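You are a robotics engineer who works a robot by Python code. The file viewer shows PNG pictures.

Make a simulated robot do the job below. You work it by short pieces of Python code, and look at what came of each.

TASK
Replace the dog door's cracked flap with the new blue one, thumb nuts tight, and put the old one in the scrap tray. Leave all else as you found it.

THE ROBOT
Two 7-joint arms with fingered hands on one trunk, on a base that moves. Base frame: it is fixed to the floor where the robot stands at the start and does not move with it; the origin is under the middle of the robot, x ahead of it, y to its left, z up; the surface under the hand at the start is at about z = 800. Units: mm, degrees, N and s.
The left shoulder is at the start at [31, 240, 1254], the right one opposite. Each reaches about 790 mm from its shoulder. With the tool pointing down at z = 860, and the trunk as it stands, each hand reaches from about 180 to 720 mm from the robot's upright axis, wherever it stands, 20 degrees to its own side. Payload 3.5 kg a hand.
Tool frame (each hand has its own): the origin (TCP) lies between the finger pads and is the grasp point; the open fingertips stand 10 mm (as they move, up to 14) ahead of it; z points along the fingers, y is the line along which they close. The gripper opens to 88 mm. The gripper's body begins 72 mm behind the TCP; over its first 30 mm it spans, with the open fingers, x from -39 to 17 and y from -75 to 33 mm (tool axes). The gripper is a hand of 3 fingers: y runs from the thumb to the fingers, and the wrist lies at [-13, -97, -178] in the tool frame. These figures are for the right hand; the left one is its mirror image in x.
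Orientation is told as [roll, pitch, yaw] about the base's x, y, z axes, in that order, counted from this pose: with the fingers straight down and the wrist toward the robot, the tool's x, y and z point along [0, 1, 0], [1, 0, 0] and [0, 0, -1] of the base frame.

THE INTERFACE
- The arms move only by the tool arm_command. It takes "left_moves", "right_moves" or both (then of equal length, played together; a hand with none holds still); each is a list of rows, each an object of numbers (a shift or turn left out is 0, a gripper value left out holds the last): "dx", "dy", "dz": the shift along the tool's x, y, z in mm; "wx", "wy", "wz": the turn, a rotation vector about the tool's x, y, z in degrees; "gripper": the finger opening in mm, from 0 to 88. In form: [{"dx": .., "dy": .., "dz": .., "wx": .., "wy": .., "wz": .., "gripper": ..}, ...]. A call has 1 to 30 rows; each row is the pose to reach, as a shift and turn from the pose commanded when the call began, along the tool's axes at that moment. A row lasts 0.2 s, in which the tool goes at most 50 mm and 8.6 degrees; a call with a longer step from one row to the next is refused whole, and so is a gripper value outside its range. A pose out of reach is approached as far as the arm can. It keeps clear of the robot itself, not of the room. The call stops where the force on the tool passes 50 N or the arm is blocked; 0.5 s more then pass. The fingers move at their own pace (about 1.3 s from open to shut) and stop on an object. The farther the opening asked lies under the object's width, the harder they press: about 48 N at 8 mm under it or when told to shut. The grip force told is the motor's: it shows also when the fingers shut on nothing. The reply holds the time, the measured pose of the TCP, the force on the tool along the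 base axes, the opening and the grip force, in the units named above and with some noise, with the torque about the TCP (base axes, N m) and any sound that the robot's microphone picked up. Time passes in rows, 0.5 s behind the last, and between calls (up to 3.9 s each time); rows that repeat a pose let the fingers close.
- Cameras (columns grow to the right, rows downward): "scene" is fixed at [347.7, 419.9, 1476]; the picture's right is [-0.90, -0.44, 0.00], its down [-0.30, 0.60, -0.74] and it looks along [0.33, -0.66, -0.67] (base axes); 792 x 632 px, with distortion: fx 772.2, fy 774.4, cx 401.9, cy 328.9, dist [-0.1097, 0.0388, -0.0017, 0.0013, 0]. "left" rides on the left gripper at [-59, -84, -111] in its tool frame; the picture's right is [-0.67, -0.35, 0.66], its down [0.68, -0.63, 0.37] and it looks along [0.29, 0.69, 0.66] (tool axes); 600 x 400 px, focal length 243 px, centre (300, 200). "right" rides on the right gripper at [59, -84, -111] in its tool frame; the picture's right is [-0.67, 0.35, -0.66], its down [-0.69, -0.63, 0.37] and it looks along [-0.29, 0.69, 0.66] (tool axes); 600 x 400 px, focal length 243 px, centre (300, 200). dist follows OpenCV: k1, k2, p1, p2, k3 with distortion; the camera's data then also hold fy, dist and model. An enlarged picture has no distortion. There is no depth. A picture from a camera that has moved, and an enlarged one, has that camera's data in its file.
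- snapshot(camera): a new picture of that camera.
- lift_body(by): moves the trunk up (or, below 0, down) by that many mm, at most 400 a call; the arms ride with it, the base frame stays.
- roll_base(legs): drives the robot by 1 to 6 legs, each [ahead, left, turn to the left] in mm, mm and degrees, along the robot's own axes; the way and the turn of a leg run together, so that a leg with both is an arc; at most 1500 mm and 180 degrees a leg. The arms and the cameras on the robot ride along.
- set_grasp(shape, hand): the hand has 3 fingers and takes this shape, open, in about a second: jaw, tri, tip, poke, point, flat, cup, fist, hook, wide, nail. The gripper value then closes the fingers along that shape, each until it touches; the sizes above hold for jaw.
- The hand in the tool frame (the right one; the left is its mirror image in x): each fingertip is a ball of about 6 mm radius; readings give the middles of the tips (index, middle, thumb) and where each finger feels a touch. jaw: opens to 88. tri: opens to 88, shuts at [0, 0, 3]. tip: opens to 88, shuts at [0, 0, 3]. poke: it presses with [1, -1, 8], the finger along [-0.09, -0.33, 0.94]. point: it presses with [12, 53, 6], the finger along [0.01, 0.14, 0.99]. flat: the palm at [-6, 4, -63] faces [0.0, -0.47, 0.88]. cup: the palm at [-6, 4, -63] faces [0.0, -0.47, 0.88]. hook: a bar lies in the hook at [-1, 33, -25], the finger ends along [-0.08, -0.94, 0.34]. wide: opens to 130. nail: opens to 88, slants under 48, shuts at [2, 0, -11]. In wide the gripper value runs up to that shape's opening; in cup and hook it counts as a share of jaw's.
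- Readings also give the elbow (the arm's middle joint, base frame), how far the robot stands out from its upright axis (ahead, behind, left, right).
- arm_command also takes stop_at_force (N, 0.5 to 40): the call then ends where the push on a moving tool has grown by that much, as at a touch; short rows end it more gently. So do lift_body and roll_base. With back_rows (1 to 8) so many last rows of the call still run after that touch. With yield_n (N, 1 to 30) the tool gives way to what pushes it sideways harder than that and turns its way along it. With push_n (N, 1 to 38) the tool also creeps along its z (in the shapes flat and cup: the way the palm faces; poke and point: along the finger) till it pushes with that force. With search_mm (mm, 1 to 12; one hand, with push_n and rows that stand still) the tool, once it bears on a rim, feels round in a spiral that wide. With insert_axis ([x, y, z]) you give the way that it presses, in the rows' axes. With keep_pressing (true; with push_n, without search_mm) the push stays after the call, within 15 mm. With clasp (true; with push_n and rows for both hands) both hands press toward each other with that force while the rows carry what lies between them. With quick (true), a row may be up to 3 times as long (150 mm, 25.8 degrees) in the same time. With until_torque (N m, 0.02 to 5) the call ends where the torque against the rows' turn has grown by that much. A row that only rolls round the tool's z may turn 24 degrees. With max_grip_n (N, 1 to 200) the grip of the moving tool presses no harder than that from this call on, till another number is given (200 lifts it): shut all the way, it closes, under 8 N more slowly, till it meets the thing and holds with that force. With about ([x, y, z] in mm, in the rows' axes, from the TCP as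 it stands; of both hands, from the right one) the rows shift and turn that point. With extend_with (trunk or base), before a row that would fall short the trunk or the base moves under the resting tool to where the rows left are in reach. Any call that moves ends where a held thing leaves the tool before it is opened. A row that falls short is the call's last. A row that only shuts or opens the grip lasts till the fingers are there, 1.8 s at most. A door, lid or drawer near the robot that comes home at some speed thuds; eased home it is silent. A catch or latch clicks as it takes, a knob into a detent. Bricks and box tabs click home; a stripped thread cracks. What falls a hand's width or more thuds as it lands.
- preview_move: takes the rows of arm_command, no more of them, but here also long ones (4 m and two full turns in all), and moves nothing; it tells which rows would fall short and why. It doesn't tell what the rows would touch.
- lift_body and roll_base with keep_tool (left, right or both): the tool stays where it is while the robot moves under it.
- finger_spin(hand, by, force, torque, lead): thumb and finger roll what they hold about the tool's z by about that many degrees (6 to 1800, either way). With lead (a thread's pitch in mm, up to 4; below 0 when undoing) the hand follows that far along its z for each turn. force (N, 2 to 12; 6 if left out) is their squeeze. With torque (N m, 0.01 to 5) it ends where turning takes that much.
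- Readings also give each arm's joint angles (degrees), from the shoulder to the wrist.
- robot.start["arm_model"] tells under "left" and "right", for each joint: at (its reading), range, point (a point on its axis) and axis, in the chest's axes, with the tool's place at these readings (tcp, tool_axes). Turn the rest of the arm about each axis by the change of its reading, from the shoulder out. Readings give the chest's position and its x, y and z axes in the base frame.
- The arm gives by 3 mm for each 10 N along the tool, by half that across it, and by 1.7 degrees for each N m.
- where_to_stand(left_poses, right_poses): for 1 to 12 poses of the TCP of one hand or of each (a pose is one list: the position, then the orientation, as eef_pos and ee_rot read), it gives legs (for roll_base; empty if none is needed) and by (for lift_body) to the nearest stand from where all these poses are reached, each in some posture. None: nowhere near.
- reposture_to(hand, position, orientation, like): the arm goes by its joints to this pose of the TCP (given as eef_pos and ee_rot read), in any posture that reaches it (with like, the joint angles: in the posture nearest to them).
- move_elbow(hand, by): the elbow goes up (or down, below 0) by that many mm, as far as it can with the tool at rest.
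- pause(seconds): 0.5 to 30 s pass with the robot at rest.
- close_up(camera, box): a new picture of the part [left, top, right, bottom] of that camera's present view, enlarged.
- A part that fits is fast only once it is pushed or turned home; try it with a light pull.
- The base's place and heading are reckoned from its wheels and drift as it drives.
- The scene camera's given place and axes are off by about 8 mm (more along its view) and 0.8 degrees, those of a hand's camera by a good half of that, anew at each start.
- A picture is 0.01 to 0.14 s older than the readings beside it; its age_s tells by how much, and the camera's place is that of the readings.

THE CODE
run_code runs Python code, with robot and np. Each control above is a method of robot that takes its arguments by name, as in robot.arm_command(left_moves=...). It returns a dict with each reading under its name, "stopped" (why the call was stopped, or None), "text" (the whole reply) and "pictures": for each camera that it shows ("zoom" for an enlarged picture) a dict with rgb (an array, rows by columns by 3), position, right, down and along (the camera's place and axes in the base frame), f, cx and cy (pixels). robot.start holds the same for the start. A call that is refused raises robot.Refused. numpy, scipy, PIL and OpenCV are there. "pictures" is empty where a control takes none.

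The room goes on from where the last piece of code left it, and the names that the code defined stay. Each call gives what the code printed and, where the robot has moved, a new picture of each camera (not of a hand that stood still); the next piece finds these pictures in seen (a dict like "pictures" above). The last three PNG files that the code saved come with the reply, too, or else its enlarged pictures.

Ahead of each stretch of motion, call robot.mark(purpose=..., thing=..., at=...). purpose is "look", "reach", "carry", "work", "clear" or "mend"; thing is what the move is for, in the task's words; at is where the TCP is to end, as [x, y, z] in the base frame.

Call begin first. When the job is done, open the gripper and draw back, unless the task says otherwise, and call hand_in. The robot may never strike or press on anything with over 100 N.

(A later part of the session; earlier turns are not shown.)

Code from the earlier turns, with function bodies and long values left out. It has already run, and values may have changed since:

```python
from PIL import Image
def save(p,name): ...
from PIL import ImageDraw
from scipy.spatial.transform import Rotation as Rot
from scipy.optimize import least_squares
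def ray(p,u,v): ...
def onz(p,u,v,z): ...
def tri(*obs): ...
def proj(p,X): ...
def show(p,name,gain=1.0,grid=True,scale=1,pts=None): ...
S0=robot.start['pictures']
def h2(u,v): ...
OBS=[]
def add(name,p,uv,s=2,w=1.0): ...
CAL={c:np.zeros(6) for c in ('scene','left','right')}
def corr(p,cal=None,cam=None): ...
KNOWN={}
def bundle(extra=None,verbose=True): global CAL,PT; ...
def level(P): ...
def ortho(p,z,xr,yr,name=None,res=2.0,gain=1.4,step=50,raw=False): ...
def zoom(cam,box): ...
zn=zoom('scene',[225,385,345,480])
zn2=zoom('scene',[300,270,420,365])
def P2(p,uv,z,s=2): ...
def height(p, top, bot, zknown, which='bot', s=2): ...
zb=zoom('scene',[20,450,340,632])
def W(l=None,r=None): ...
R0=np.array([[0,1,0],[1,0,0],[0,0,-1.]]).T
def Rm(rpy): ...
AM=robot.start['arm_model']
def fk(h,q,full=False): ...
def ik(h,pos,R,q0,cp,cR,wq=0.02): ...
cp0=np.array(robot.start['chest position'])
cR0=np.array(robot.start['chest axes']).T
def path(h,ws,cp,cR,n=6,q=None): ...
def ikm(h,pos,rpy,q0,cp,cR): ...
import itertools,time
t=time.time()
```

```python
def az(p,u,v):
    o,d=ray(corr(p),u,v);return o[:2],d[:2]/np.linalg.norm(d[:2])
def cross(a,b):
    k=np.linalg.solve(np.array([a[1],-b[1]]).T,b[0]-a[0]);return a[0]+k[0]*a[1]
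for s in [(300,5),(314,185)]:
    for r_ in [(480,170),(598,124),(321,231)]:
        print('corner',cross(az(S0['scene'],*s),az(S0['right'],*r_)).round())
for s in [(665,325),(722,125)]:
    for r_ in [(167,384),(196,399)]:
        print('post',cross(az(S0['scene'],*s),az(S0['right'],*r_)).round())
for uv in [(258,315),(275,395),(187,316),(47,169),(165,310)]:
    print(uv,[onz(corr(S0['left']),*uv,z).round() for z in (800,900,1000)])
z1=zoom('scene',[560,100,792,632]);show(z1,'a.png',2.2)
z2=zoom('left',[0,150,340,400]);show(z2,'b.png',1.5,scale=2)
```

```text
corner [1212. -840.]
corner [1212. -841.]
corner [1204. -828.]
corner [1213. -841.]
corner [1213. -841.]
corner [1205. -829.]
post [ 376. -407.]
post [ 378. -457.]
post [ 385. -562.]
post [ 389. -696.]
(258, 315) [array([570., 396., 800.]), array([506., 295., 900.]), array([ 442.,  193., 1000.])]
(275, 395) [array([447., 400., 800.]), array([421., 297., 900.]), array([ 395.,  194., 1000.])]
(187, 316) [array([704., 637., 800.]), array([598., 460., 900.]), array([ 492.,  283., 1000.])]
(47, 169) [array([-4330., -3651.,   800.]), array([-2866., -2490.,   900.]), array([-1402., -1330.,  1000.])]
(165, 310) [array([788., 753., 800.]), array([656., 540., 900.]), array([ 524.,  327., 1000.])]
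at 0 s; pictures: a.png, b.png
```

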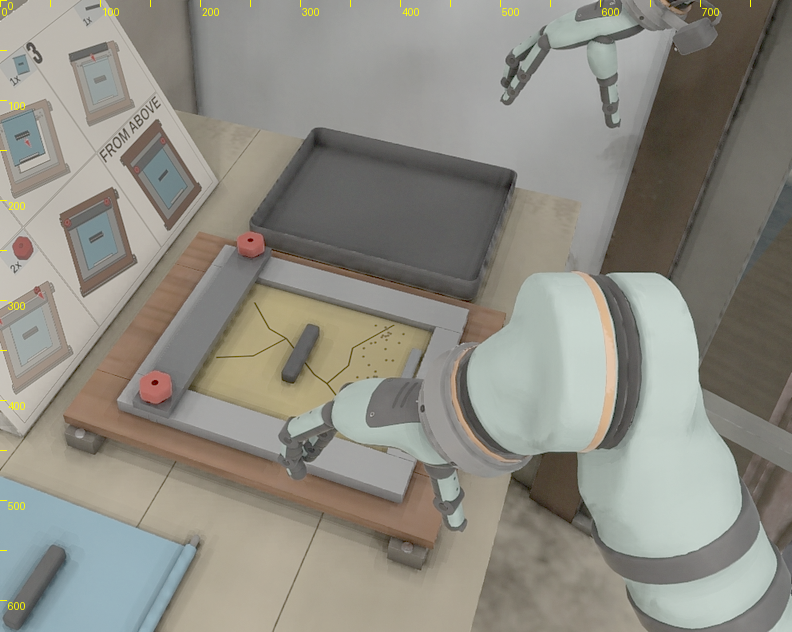

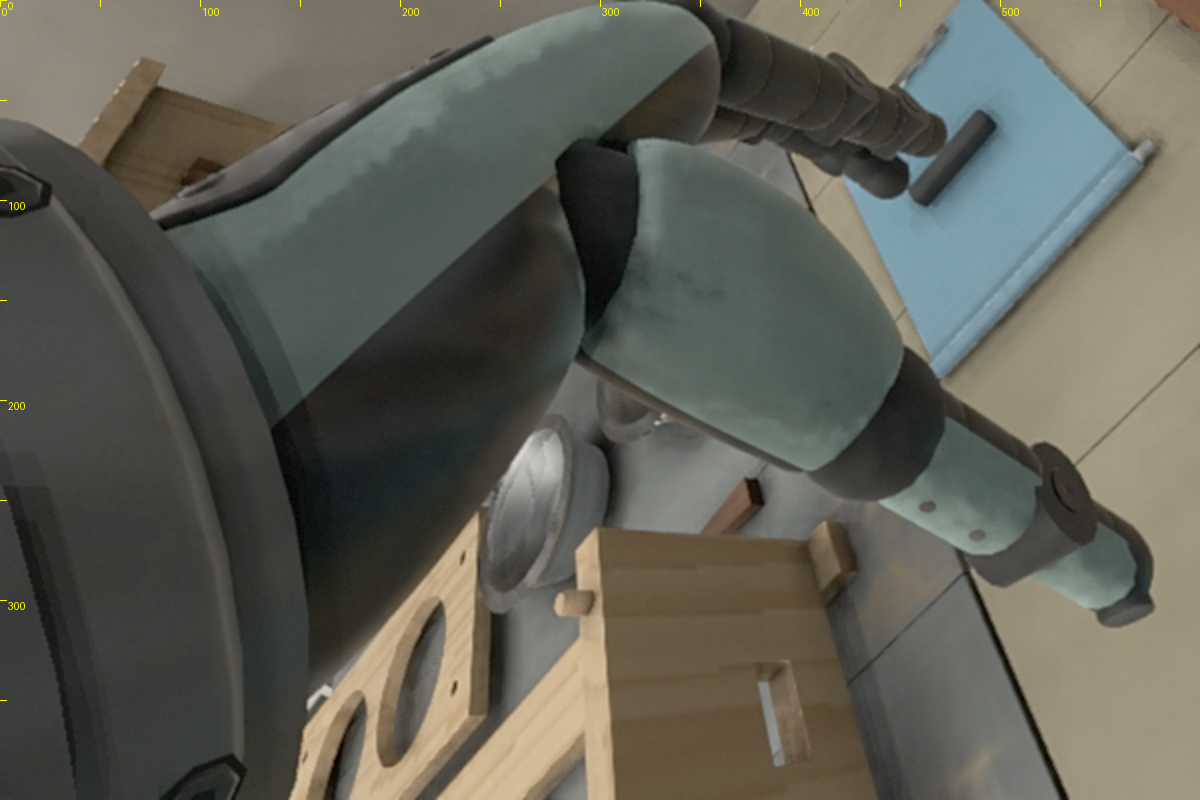

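```python
LAST=robot.start
def rep(r,hands=('left','right')):
    global LAST
    LAST=r
    print('t',r.get('time_s'),'stopped',r.get('stopped'))
    for h in hands:
        print(' ',h,r[h+'_eef_pos'],r[h+'_ee_rot'],'F',r[h+'_ft_force'],'T',r[h+'_wrist_torque'],'open',r[h+'_opening'],r[h+'_gripper_force'],'elb',r[h+'_elbow'],'q',r[h+'_joint angles'])
    return r
robot.mark(purpose='reach',thing='thumb nuts',at=[700,-70,875])
r=rep(robot.move_elbow(hand='right',by=-190));print(r['text'])
```

```text
t 1.4 stopped None
  left [448.5, 132.0, 1010.1] [0.1, 0.2, 0.0] F [-0.2, -0.4, -0.5] T [0.0, 0.0, 0.0] open 87.7 0.1 elb [153.6, 187.0, 981.4] q [23.7, -7.2, -7.0, 121.4, 36.8, -133.6, 56.8]
  right [453.4, -329.7, 1021.2] [0.4, 0.1, 0.0] F [0.7, -0.4, 0.1] T [0.0, 0.0, 0.0] open 87.5 0.0 elb [125.2, -479.5, 1098.9] q [18.5, 55.8, -7.3, 119.9, 74.9, -100.0, 64.7]
time_s: 1.4
left_eef_pos: [448.5, 132.0, 1010.1]
left_ee_rot: [0.1, 0.2, 0.0]
left_ft_force: [-0.2, -0.4, -0.5]
left_wrist_torque: [0.0, 0.0, 0.0]
left_opening: 87.7
left_gripper_force: 0.1
left_shape: jaw
left_fingertips: [[-4.7, 49.4, 2.7], [8.6, 50.0, 2.8], [-0.8, -50.3, 1.5]]
left_joint angles: [23.7, -7.2, -7.0, 121.4, 36.8, -133.6, 56.8]
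left_elbow: [153.6, 187.0, 981.4]
right_eef_pos: [453.4, -329.7, 1021.2]
right_ee_rot: [0.4, 0.1, 0.0]
right_ft_force: [0.7, -0.4, 0.1]
right_wrist_torque: [0.0, 0.0, 0.0]
right_opening: 87.5
right_gripper_force: 0.0
right_shape: jaw
right_fingertips: [[4.4, 48.5, 2.7], [-8.3, 50.5, 2.8], [0.0, -49.7, 0.5]]
right_joint angles: [18.5, 55.8, -7.3, 119.9, 74.9, -100.0, 64.7]
right_elbow: [125.2, -479.5, 1098.9]
trunk travel left (down, up): [-328.0, 126.0]
robot x, y, heading: [2.0, -1.1, 0.1]
stands out: [517.0, 230.0, 304.0, 560.0]
chest position: [-14.1, -2.4, 1252.1]
chest axes: [[0.9989, 0.0, -0.0458], [0.0001, 1.0, 0.0012], [0.0458, -0.0012, 0.9989]]
at 1 s; pictures: scene
```

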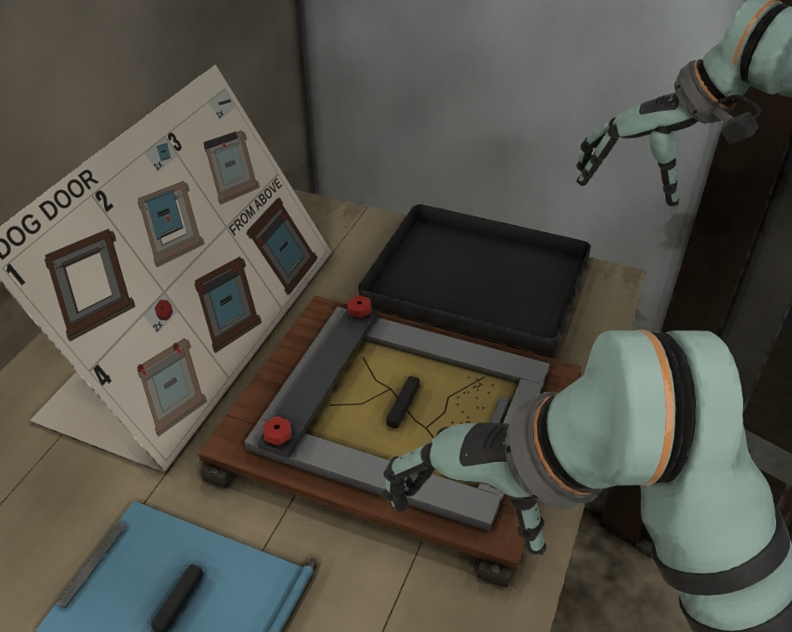

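```python
def cur(h): return np.array(LAST[h+'_eef_pos'],float),np.array(LAST[h+'_ee_rot'],float)
CMD={}
def pose6(h):
    p,e=cur(h);return np.r_[p,e]
def curve(ws,rad):
    ws=[np.array(w,float) for w in ws];pts=[ws[0]];Wt=np.array([1,1,1,5.5,5.5,5.5]+[0]*(len(ws[0])-6))
    for i in range(1,len(ws)-1):
        a,b,c=ws[i-1:i+2];la=np.linalg.norm((b-a)*Wt);lc=np.linalg.norm((c-b)*Wt)
        rr=rad[i-1] if isinstance(rad,(list,tuple)) else rad
        p=b+(a-b)*min(rr/max(la,1e-6),.5);q=b+(c-b)*min(rr/max(lc,1e-6),.5)
        for t in np.linspace(0,1,11): pts.append((1-t)**2*p+2*t*(1-t)*b+t*t*q)
    pts.append(ws[-1]);return np.array(pts)
def plan(h,ws,v=36,w=7,rad=40,start=None):
    s=np.array(start if start is not None else CMD.get(h,pose6(h)),float)
    g=[LAST[h+'_opening']];W=[np.r_[s,g[0]]];useg=False
    for x in ws:
        x=list(x)
        if len(x)==4: x=x[:3]+[0,0,x[3]]
        elif len(x)==5: x=x[:3]+[0,0,x[3],x[4]]
        if len(x)==7: useg=True
        else: x=x+[W[-1][6]]
        W.append(np.array(x,float))
    W[0][5]+=360*np.round((W[1][5]-W[0][5])/360) if abs(W[1][5]-W[0][5])>270 else 0
    P=curve(W,rad);d=np.diff(P,axis=0)
    L=np.r_[0,np.cumsum(np.maximum(np.linalg.norm(d[:,:3],axis=1)/v,np.linalg.norm(d[:,3:6],axis=1)/w)+1e-9)]
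    return s,P,L,useg
def sample(pl,n):
    s,P,L,useg=pl
    k=np.arange(n)+.5;vel=np.minimum(1,np.minimum(k+.3,n-k+.1)/2.2);u=np.cumsum(vel)/vel.sum()*L[-1]
    Q=np.array([np.interp(u,L,P[:,j]) for j in range(7)]).T
    Rs=Rm(s[3:6]);rows=[]
    for q in Q:
        d=Rs.T@(q[:3]-s[:3]);wv=np.degrees(Rot.from_matrix(Rs.T@Rm(q[3:6])).as_rotvec())
        row=dict(zip(('dx','dy','dz','wx','wy','wz'),[round(float(x),2) for x in np.r_[d,wv]]))
        if useg: row['gripper']=round(float(np.clip(q[6],0,88)),1)
        rows.append(row)
    return rows,Q[-1][:6]
def go(left=None,right=None,v=36,w=7,rad=40,hold=0,preview=False,n=None,**kw):
    pls={h:plan(h,ws,v,w,rad) for h,ws in (('left',left),('right',right)) if ws is not None}
    n=n or int(np.ceil(max(p[2][-1] for p in pls.values())+1.8))
    a={};end={}
    for h,pl in pls.items():
        rows,end[h]=sample(pl,n);a[h+'_moves']=rows+[dict(rows[-1]) for _ in range(hold)]
    if preview:
        r=robot.preview_move(**a);print(n,'rows:',r['text']);return r
    r=robot.arm_command(**a,**kw)
    rep(r,tuple(pls))
    for h in pls:
        if r['stopped'] or any(k in kw for k in('push_n','yield_n','until_torque')) or np.linalg.norm(end[h][:3]-cur(h)[0])>4: CMD.pop(h,None)
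        else: CMD[h]=end[h]
    extra=[l for l in r['text'].split('\n') if not l.split(':')[0] in robot.start and not l.startswith('at ')]
    if extra: print('  >>',extra)
    for c,p in r['pictures'].items(): p['cam']=c
    return r
def other(r,hands=('left','right')):
    rep(r,hands)
    extra=[l for l in r['text'].split('\n') if not l.split(':')[0] in robot.start and not l.startswith('at ')]
    if extra: print('  >>',extra)
    return r
robot.mark(purpose='reach',thing='thumb nuts',at=[700,-70,875])
go(left=[[465,175,960,-13]],right=[[525,-50,960,47]],preview=True)
r=go(left=[[465,175,960,-13]],right=[[525,-50,960,47]]);print(r['stands out'],r['chest position'])
P1=r['pictures']
```

```text
10 rows: every row is in reach
left fingertips at the last pose, as now bent (base frame): [[510.0, 160.0, 959.0], [514.0, 173.0, 958.0], [415.0, 187.0, 960.0]]
right fingertips at the last pose, as now bent (base frame): [[554.0, -9.0, 957.0], [565.0, -18.0, 956.0], [490.0, -85.0, 958.0]]
t 4.4 stopped None
  left [464.1, 177.1, 960.9] [-0.1, -0.2, -12.7] F [0.8, 0.0, -0.2] T [-0.04, 0.01, -0.01] open 87.7 0.0 elb [148.9, 309.1, 983.2] q [20.1, 15.8, -10.3, 116.4, 52.1, -112.0, 47.8]
  right [524.8, -48.8, 957.9] [-0.5, 0.3, 46.7] F [-0.2, 0.8, -0.2] T [0.01, 0.0, 0.0] open 87.5 0.2 elb [258.6, -314.5, 1067.2] q [45.0, 23.7, -34.0, 89.8, 69.3, -85.6, 24.6]
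  >> ["left joints allow a turn about the tool's z of: [290.0, -60.0]", "right joints allow a turn about the tool's z of: [100.0, -90.0]"]
[580.0, 230.0, 371.0, 389.0] [-14.4, 0.8, 1253.4]
at 4 s; pictures: scene, right, left
```

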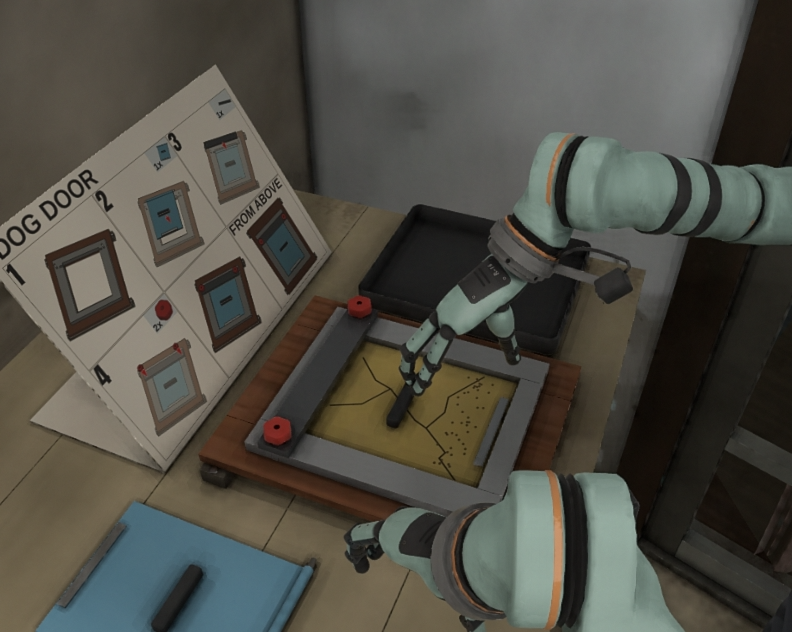

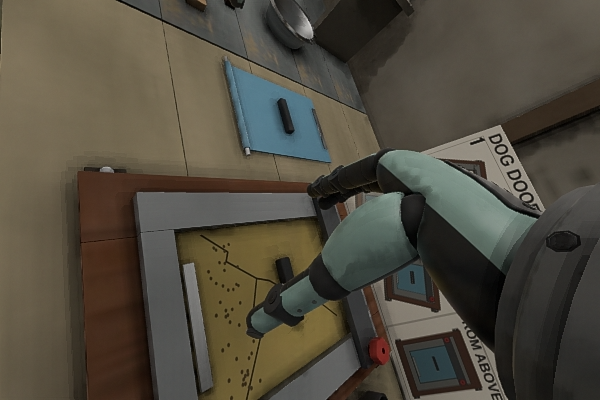

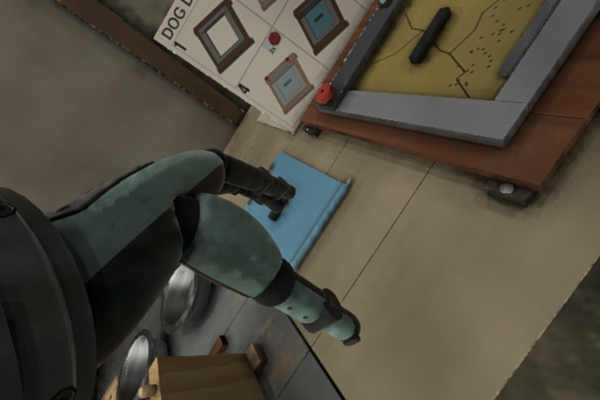

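```python
zr1=zoom('right',[70,150,445,400]);zl1=zoom('left',[270,0,600,220]);zr1b=zoom('right',[170,40,380,180])
names=list(PT)
show(zr1,'a.png',1.6,scale=2,pts=proj(corr(zr1),[PT[n] for n in names]))
show(zl1,'b.png',1.4,scale=2,pts=proj(corr(zl1),[PT[n] for n in names]))
show(zr1b,'c.png',1.6,scale=2,pts=proj(corr(zr1b),[PT[n] for n in names]))
for z in (zr1,zl1,zr1b):
    print({n:(proj(corr(z),PT[n])*2+.5).round().astype(int).tolist() for n in names if 0<proj(corr(z),PT[n])[0]<600 and 0<proj(corr(z),PT[n])[1]<400})
```

```text
{'b1': [590, 521], 'b2': [616, 594], 'bA': [793, 487], 'bB': [766, 385], 'blk': [777, 119], 'blueFR': [839, 45], 'blueSl': [578, 1], 'bluepin': [576, 18], 'boardFL': [858, 113], 'boardFR': [1033, 648], 'boardNL': [26, 73], 'boltNL': [119, 74], 'cA': [858, 537], 'cB': [807, 335], 'd2': [612, 750], 'd3': [512, 750], 'fNL': [211, 140], 'jf': [751, 487], 'jn': [601, 421], 'magR': [458, 768], 'nutL': [848, 144], 'nutR': [1009, 651], 'sLi': [331, 261], 'sLo': [227, 270]}
{'b1': [736, 112], 'b2': [766, 48], 'bA': [511, 104], 'bB': [452, 194], 'blk': [170, 498], 'blueFR': [36, 548], 'blueSl': [266, 668], 'bluepin': [287, 647], 'bmag': [14, 597], 'boardFL': [105, 438], 'boardNL': [965, 671], 'boltNL': [847, 683], 'cA': [489, 52], 'cB': [369, 231], 'fNL': [838, 505], 'jf': [552, 111], 'jn': [647, 195], 'nutL': [186, 330], 'sLi': [807, 364], 'sLo': [926, 373]}
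{'blueFR': [927, 708], 'blueSl': [460, 629], 'bluepin': [456, 660], 'bmag': [888, 627]}
at 4 s; pictures: a.png, b.png, c.png
```

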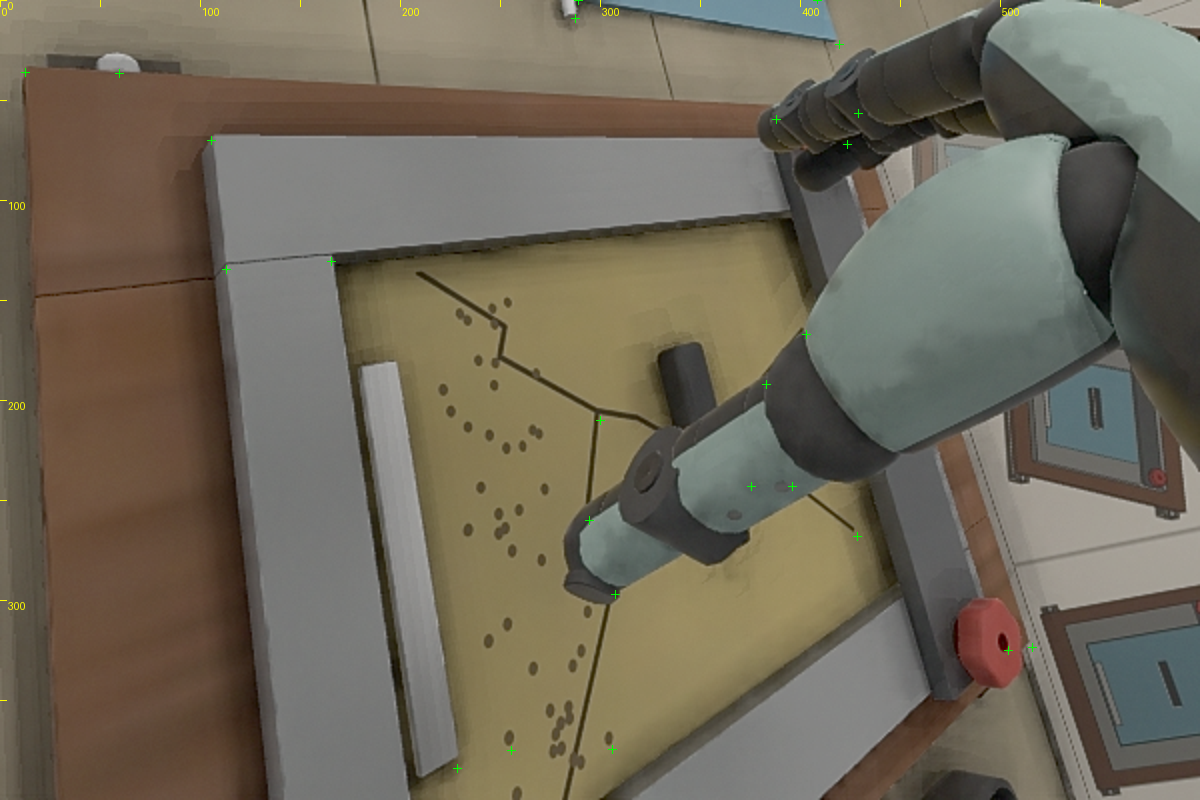

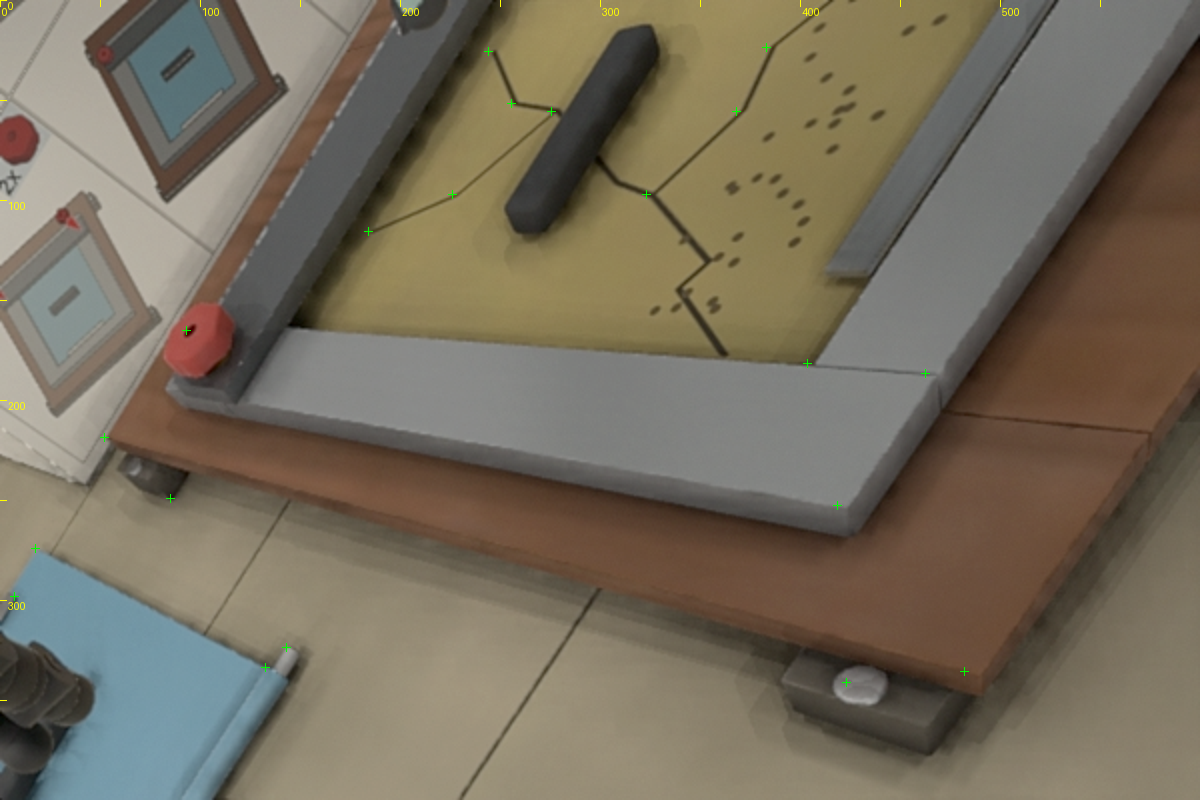

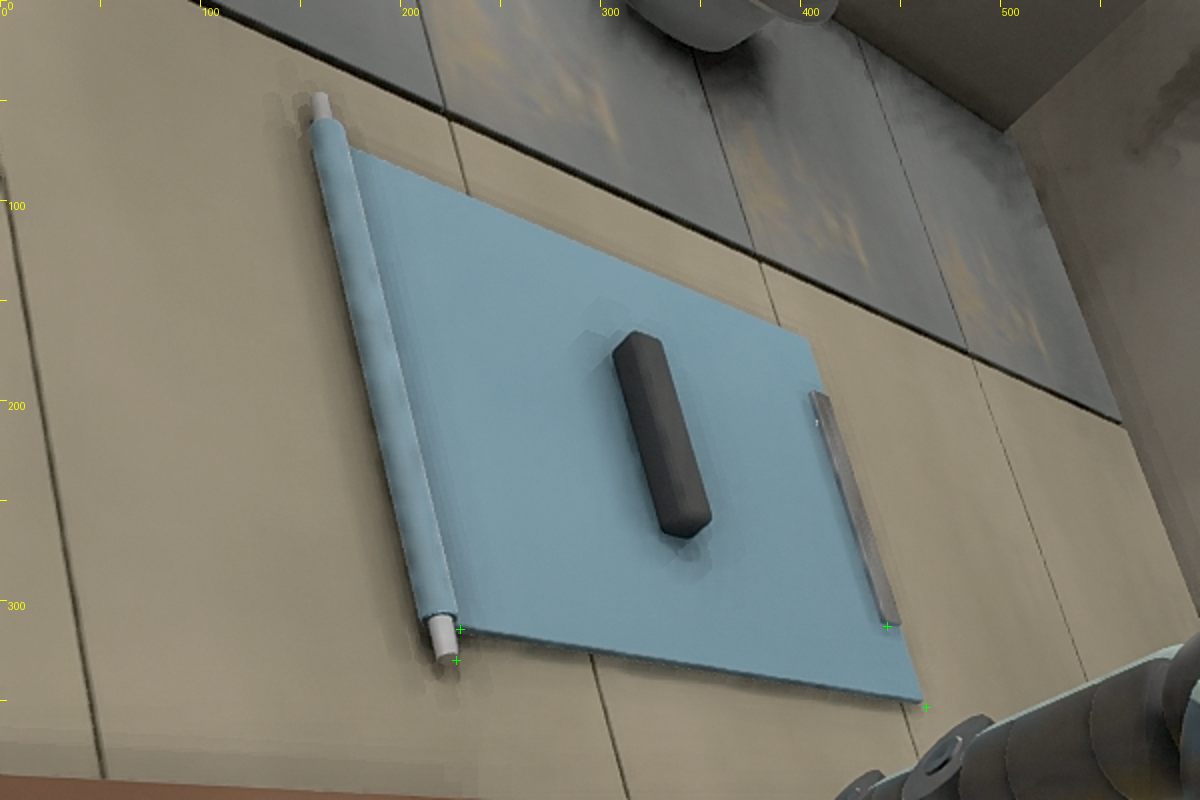

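```python
for n,uv in {'boardNL':(27,68),'fNL':(213,135),'sLo':(226,263),'sLi':(332,255),'jn':(597,410),'cA':(854,529),'nutR':(1003,641),'d2':(609,738),'d3':(509,738),'d1':(517,794),'magR':(457,757)}.items(): add(n,zr1,uv,w=.6)
for n,uv in {'cA':(493,51),'bA':(515,103),'jf':(557,111),'bB':(456,195),'cB':(372,232),'jn':(654,194),'b1':(743,111),'b2':(774,47),'nutL':(190,331),'sLi':(816,365),'sLo':(936,375),'fNL':(849,510),'boardNL':(982,678),'boltNL':(860,685),'boardFL':(108,438),'blueFR':(40,550),'blk':(174,499)}.items(): add(n,zl1,uv,w=.6)
for n,uv in {'blueFR':(921,700),'bmag':(883,622),'blueSl':(458,625),'blueFL':(807,337)}.items(): add(n,zr1b,uv,w=.5)
add('blueFL',zb,(82,1130),w=.5)
bundle(level)
for n in ['blueFR','blueFL','blueSl','blk','bmag','nutL','nutR','fNL','fNR','sLi','sRi','jn']: print(n,PT[n])
print(robot.preview_move(left_moves=[{'dx':0}])['text'])
```

```text
{'scene': array([-6.88,  5.42, -8.91, -0.42, -0.5 , -0.92]), 'left': array([ 0.27,  1.61, -1.78, -0.48, -0.41, -0.41]), 'right': array([-3.02, -2.29, -2.13,  0.02, -0.18, -0.34])} cost 22.511784867868716
blueFR [806.88 148.05 803.35]
blueFL [791.99 305.71 804.48]
blueSl [607.36 129.22 805.49]
blk [733.28  86.78 800.32]
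bmag [792.82 176.87 805.45]
nutL [691.11  38.34 873.91]
nutR [ 711.32 -167.95  873.93]
fNL [457.47  26.8  847.94]
fNR [ 480.58 -202.57  847.95]
sLi [485.21  -5.69 848.04]
sRi [ 501.72 -165.22  848.07]
jn [567.79 -57.94 839.53]
every row is in reach
left fingertips at the last pose, as now bent (base frame): [[510.0, 160.0, 959.0], [514.0, 173.0, 958.0], [415.0, 187.0, 960.0]]
at 4 s; pictures: scene
```

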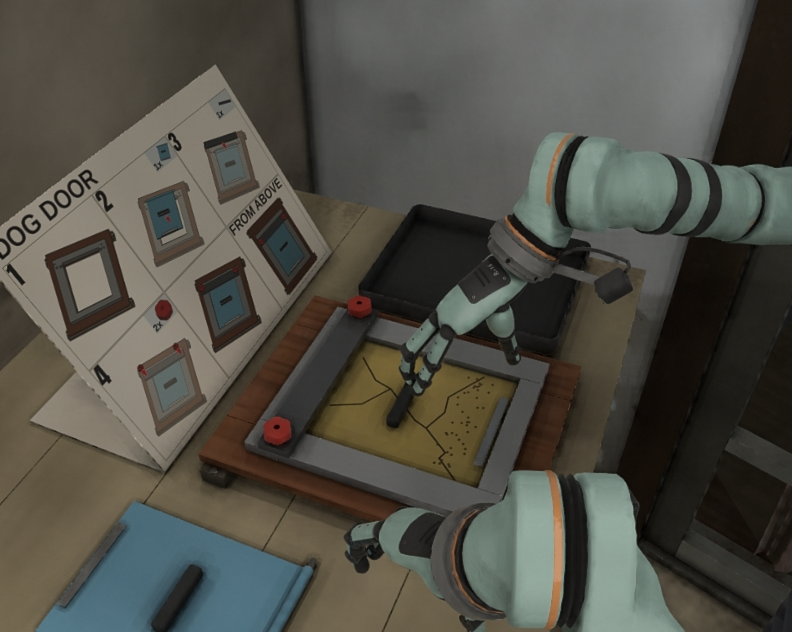

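```python
robot.mark(purpose='reach',thing='thumb nuts',at=[700,-65,872])
r=other(robot.roll_base(legs=[[176,-14,-12]]));CMD.clear()
print(r['robot x, y, heading'],r['stands out'],r['chest position'])
if not r['stopped']:
    r=other(robot.set_grasp(shape='tip',hand='left'),());r=other(robot.set_grasp(shape='tip',hand='right'))
    print(r['left_fingertips'],r['right_fingertips'])
```

```text
t 6.5 stopped None
  left [665.4, 40.5, 960.8] [0.0, -0.1, -25.1] F [-0.3, 0.7, -0.2] T [0.01, 0.0, 0.01] open 87.7 0.0 elb [385.1, 235.0, 983.4] q [20.2, 15.7, -10.3, 116.6, 52.1, -112.2, 47.9]
  right [675.3, -192.0, 958.5] [-0.5, 0.3, 34.3] F [0.8, 0.4, -1.3] T [-0.05, 0.04, -0.03] open 87.5 0.0 elb [357.9, -395.2, 1069.3] q [44.9, 23.8, -34.0, 90.1, 69.4, -85.7, 24.8]
[173.6, -35.7, -12.4] [580.0, 257.0, 371.0, 389.0] [161.3, -29.9, 1254.5]
t 7.5 stopped None
t 8.3 stopped None
  left [664.6, 39.7, 961.3] [0.0, -0.1, -25.1] F [1.0, -0.6, 0.2] T [0.02, 0.0, -0.02] open 85.9 0.0 elb [385.1, 235.0, 983.4] q [20.2, 15.7, -10.3, 116.4, 52.1, -112.2, 47.9]
  right [674.7, -193.1, 957.8] [-0.5, 0.3, 34.3] F [0.2, 0.7, -0.7] T [0.0, 0.01, -0.01] open 86.0 0.0 elb [360.0, -395.0, 1067.7] q [45.0, 23.8, -34.0, 89.9, 69.4, -85.7, 24.7]
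[[0.3, 48.5, 2.3], [6.1, -3.6, -39.3], [-0.8, -50.3, 1.5]] [[-0.5, 48.7, 1.7], [-7.6, -2.8, -36.9], [0.0, -49.7, 0.5]]
at 8 s; pictures: scene, right, left
```

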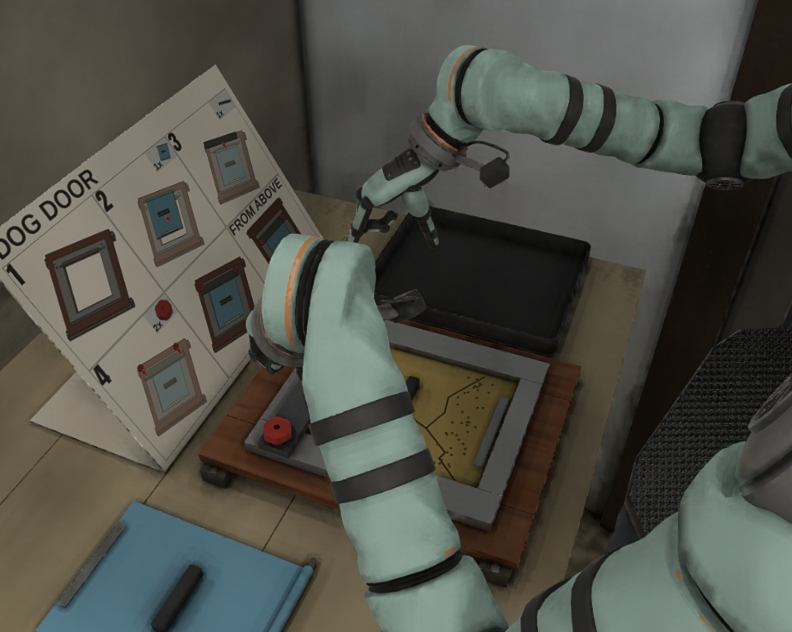

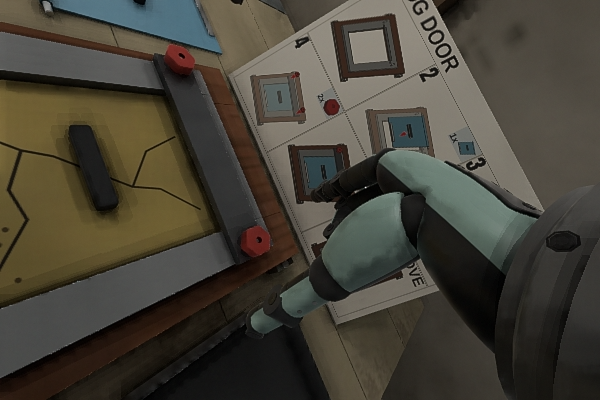

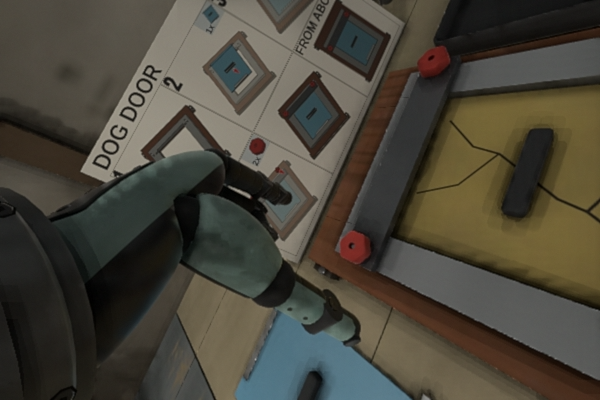

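```python
for o in OBS: o[1]['epoch']=0
zr2=zoom('right',[0,20,330,300]);zl2=zoom('left',[290,30,600,290])
names=list(PT)
def showp(z,name,g=1.5):
    uv=proj(corr(z),[PT[n] for n in PT]);show(z,name,g,scale=2,pts=uv)
    H,Wd=z['rgb'].shape[:2]
    print({n:(u*2+.5).round().astype(int).tolist() for n,u in zip(PT,uv) if 0<u[0]<Wd and 0<u[1]<H})
showp(zr2,'a.png',1.7);showp(zl2,'b.png')
```

```text
{'b1': [12, 468], 'b2': [68, 555], 'bA': [452, 468], 'bB': [410, 360], 'blk': [524, 146], 'blueFR': [627, 85], 'bmag': [591, 32], 'boardFL': [617, 127], 'boardFR': [848, 649], 'cA': [566, 527], 'cB': [492, 320], 'd2': [43, 726], 'jf': [371, 462], 'jn': [49, 358], 'nutL': [511, 86], 'nutR': [736, 612]}
{'bA': [802, 370], 'bB': [755, 487], 'blk': [395, 777], 'boardFL': [302, 712], 'boardFR': [547, 140], 'cA': [732, 291], 'cB': [631, 513], 'jf': [880, 393], 'jn': [1148, 569], 'nutL': [432, 677], 'nutR': [671, 100]}
at 8 s; pictures: a.png, b.png
```

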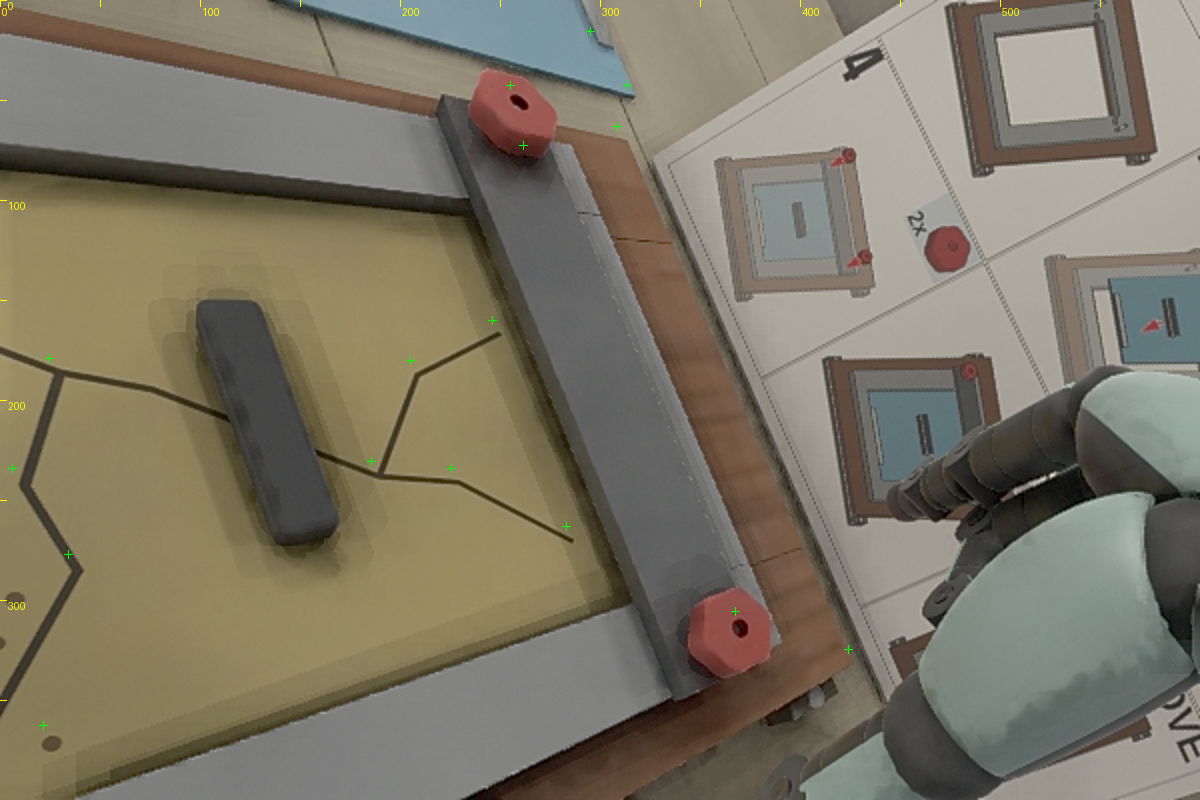

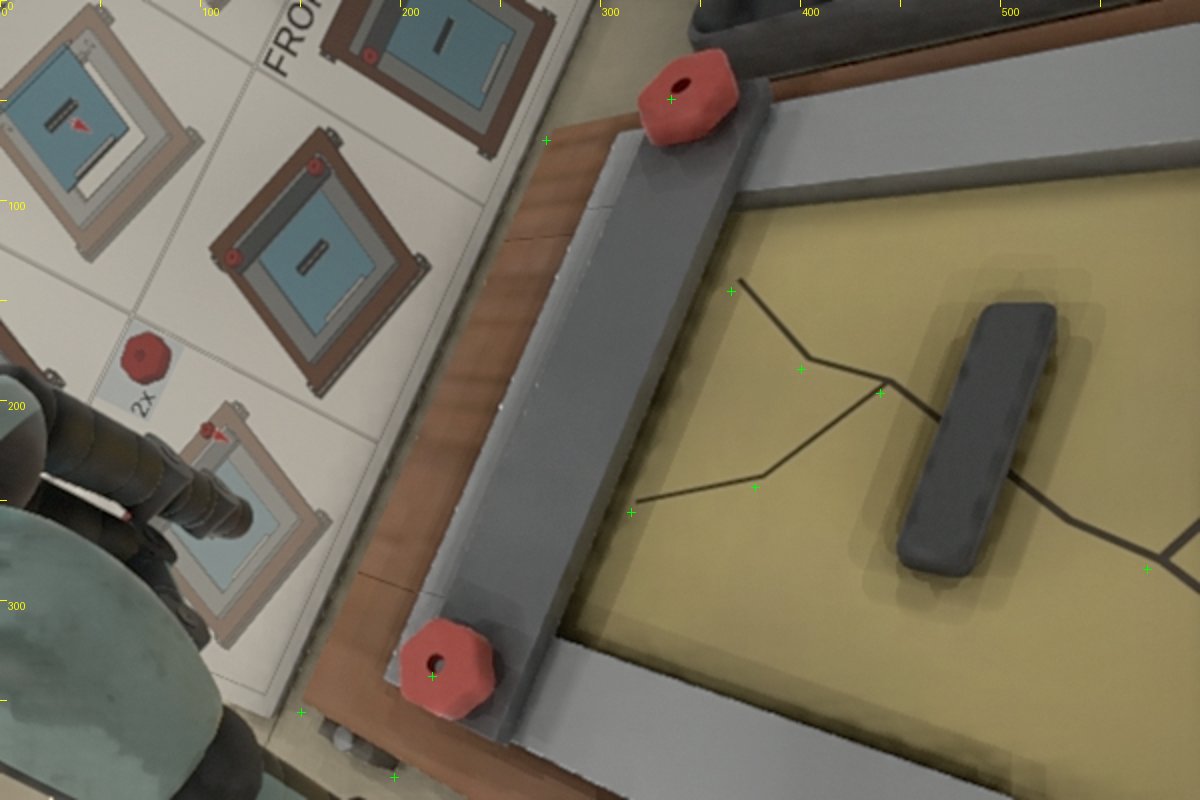

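```python
for n,uv in {'nutL':(519,102),'nutR':(740,628),'cA':(573,541),'cB':(499,334),'bA':(459,482),'bB':(418,375),'jf':(381,476),'jn':(60,373),'b1':(24,484),'b2':(79,571),'d2':(51,743),'boardFL':(627,139),'boardFR':(852,664),'blueFR':(634,96),'seamFLo':(601,214),'seamFRo':(750,564),'bseamL':(670,242),'bseamR':(802,549)}.items(): add(n,zr2,uv,w=.8)
for n,uv in {'nutL':(435,664),'nutR':(681,85),'cA':(739,279),'cB':(637,501),'bA':(809,357),'bB':(763,476),'jf':(890,380),'jn':(1162,558),'boardFL':(304,699),'boardFR':(555,128),'fFL':(386,678),'fFR':(618,133),'seamFLo':(420,591),'seamFRo':(587,210),'bseamL':(358,572),'bseamR':(505,241)}.items(): add(n,zl2,uv,w=.8)
for n,uv in {'nutL':(689,556),'fFL':(263,757),'seamFLo':(478,447),'bseamL':(33,405)}.items(): add(n,zn,uv,w=.35)
for n,uv in {'nutR':(785,440),'fFR':(499,493),'seamFRo':(343,722),'boardFR':(197,341)}.items(): add(n,zn2,uv,w=.35)
DRIFT=np.zeros(3)
def corr(p,cal=None,cam=None,nu=None,drift=None):
    cam=cam or p['cam']; c=(cal or CAL)[cam]
    if nu is None: nu=p.get('nu')
    if nu is not None: c=c+nu
    if '_M' not in p:
        M=np.array([p['right'],p['down'],p['along']],float).T
        U,_,Vt=np.linalg.svd(M);p['_M']=U@Vt
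    M=p['_M']
    q=dict(p); pos=np.array(p['position'])+M@c[:3]
    M2=M@Rot.from_rotvec(np.radians(c[3:])).as_matrix()
    if cam=='scene' or p.get('epoch',1)==0:
        d=DRIFT if drift is None else drift
        a=np.radians(d[2]);Rz=np.array([[np.cos(a),-np.sin(a),0],[np.sin(a),np.cos(a),0],[0,0,1]]);c0=np.array([174,-36,0])
        pos=Rz@(pos-c0)+c0+[d[0],d[1],0];M2=Rz@M2
    q['position']=pos;q['right'],q['down'],q['along']=M2.T
    return q
def bundle(extra=None,verbose=True):
    global CAL,PT,DRIFT
    names=sorted({o[0] for o in OBS});ix={n:i for i,n in enumerate(names)}
    X0=[]
    for n in names:
        ob=[(corr(o[1]),*o[2]) for o in OBS if o[0]==n]
        X0.append(PT[n] if n in PT else KNOWN[n][0] if n in KNOWN else (tri(*ob)[0] if len(ob)>1 else onz(*ob[0],850)))
    pics=list({id(o[1]):o[1] for o in OBS}.values())
    G=[([ix[o[0]] for o in OBS if o[1] is p],np.array([o[2] for o in OBS if o[1] is p]),np.array([o[3] for o in OBS if o[1] is p])) for p in pics]
    hp=[i for i,p in enumerate(pics) if p['cam']!='scene'];k0=21+3*len(names)
    cams=['scene','left','right']
    sig={'scene':[5,5,8,.5,.5,.5],'left':[3,3,3,.35,.35,.35],'right':[3,3,3,.35,.35,.35]}
    sn=np.array([.5,.5,.5,.08,.08,.08])
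    def f(x,rp=False):
        cal={c:x[6*i:6*i+6] for i,c in enumerate(cams)};X=x[21:k0].reshape(-1,3);NU=x[k0:].reshape(-1,6)
        r=[]
        for i,(p,(ii,uv,w)) in enumerate(zip(pics,G)):
            nu=NU[hp.index(i)] if i in hp else np.zeros(6)
            e=np.atleast_2d(proj(corr(p,cal,nu=nu,drift=x[18:21]),X[ii]))-uv
            if rp:
                if i in hp: p['nu']=nu.copy()
                for j,ee,ww in zip(ii,e,w):
                    if np.linalg.norm(ee*ww)>1.5: print('  res',names[j],p['cam'],i,ee)
            r.append((e*w[:,None]).ravel()*1.6)
        for c in cams: r.append(cal[c]/sig[c])
        r.append(x[18:21]/[6,6,.6]);r.append((NU/sn).ravel())
        for n,(Xk,s) in KNOWN.items():
            if n in ix: r.append((X[ix[n]]-Xk)/s)
        if extra: r.append(np.array(extra({n:X[i] for n,i in ix.items()})))
        return np.concatenate(r)
    x0=np.r_[np.concatenate([CAL[c] for c in cams]),DRIFT,np.ravel(X0),np.concatenate([pics[i].get('nu',np.zeros(6)) for i in hp])]
    s=least_squares(f,x0,loss='soft_l1',f_scale=2.5,max_nfev=15)
    CAL={c:s.x[6*i:6*i+6] for i,c in enumerate(cams)};DRIFT=s.x[18:21]
    PT={n:s.x[21+3*i:24+3*i] for i,n in enumerate(names)}
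    f(s.x,True);print(CAL,DRIFT,'cost',s.cost)
    C=np.linalg.pinv(s.jac.T@s.jac);sd=np.sqrt(np.diag(C))
    print('sd nutL',sd[21+3*ix['nutL']:24+3*ix['nutL']],'cal',sd[6:18])
def level(P):
    r=[]
    for grp,s in ((['fNL','fNR','sRi','sRo','sLi','sLo','fFL','fFR','seamFLo','seamFRo'],.4),(['nutL','nutR'],.3),(['boardFL','boardFR','boardNR','boardNL','bseamL','bseamR'],.7)):
        z=np.array([P[n][2] for n in grp]); r+=list((z-z.mean())/s)
    return r
t=time.time();bundle(level);print(time.time()-t)
for n in ['blueFR','blueFL','blueSl','blk','bmag','nutL','nutR','fNL','fNR','fFL','fFR','sLi','sRi','jn']: print(n,PT[n])
```

```text
{'scene': array([ -6.18,   7.17, -11.48,  -0.35,  -0.67,  -0.79]), 'left': array([ 0.96,  3.71, -0.54, -0.3 , -0.74, -0.49]), 'right': array([-3.74, -3.22, -2.21,  0.16, -0.02, -0.34])} [-0.13 -0.13 -0.47] cost 54.490517869826306
sd nutL [1.89 1.7  2.48] cal [1.84 1.53 1.79 0.17 0.16 0.16 1.85 1.41 1.76 0.17 0.16 0.16]
2.609464645385742
blueFR [809.92 145.23 803.95]
blueFL [796.04 303.46 805.51]
blueSl [609.82 127.91 805.21]
blk [735.78  84.38 800.52]
bmag [796.12 174.26 806.01]
nutL [693.01  35.84 873.49]
nutR [ 711.59 -171.25  873.56]
fNL [458.81  26.11 846.64]
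fNR [ 480.26 -204.09  846.58]
fFL [726.97  50.98 846.53]
fFR [ 748.27 -179.63  846.22]
sLi [486.4   -6.69 846.78]
sRi [ 501.74 -166.77  846.8 ]
jn [568.6  -59.55 838.79]
at 8 s; pictures: none, as the robot has not moved
```

```python
def tips(h):
    p,e=cur(h);return p+np.array(LAST[h+'_fingertips'])@Rm(e).T
def tipview(cam,h,idx,half=22,rad=6):
    full=robot.snapshot(camera=cam)['pictures'][cam];full['cam']=cam
    X=tips(h)[idx];u,v=proj(corr(full),X)
    z=zoom(cam,[u-half*1.5,v-half,u+half*1.5,v+half]);q=corr(z)
    a=((np.asarray(z['rgb'])/255.)**(1/1.9)*255).astype('uint8');im=Image.fromarray(a);d=ImageDraw.Draw(im)
    n=X-q['position'];n/=np.linalg.norm(n);e1=np.cross(n,[0,0,1]);e1/=np.linalg.norm(e1);e2=np.cross(n,e1)
    c=proj(q,[X+rad*(np.cos(t)*e1+np.sin(t)*e2) for t in np.linspace(0,2*np.pi,25)])
    for x,y in c: d.ellipse([x-1,y-1,x+1,y+1],fill=(0,255,0))
    print(cam,h,idx,proj(q,X),'px/mm',q['f']/((X-q['position'])@q['along']))
    return im,z
def mosaic(ims,name,cols=2):
    w=max(i.width for i in ims);h=max(i.height for i in ims);rows=(len(ims)+cols-1)//cols
    M=Image.new('RGB',(w*cols,h*rows))
    for k,i in enumerate(ims): M.paste(i,((k%cols)*w,(k//cols)*h))
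    M.save(name)
tv=[tipview('left','left',0),tipview('left','left',2,30),tipview('right','right',0),tipview('right','right',2,30)]
mosaic([t[0] for t in tv],'a.png')
tv2=[tipview('scene','right',0),tipview('scene','right',2)]
mosaic([t[0] for t in tv2],'b.png')
```

```text
left left 0 [300.02 208.22] px/mm 11.922512626119005
left left 2 [300.91 203.36] px/mm 13.99164441793288
right right 0 [304.91 203.37] px/mm 11.961631418246666
right right 2 [301.01 200.7 ] px/mm 14.048998050187041
scene right 0 [404.14 328.46] px/mm 10.637364093084683
scene right 2 [395.39 319.88] px/mm 10.552560504032712
at 8 s; pictures: a.png, b.png
```

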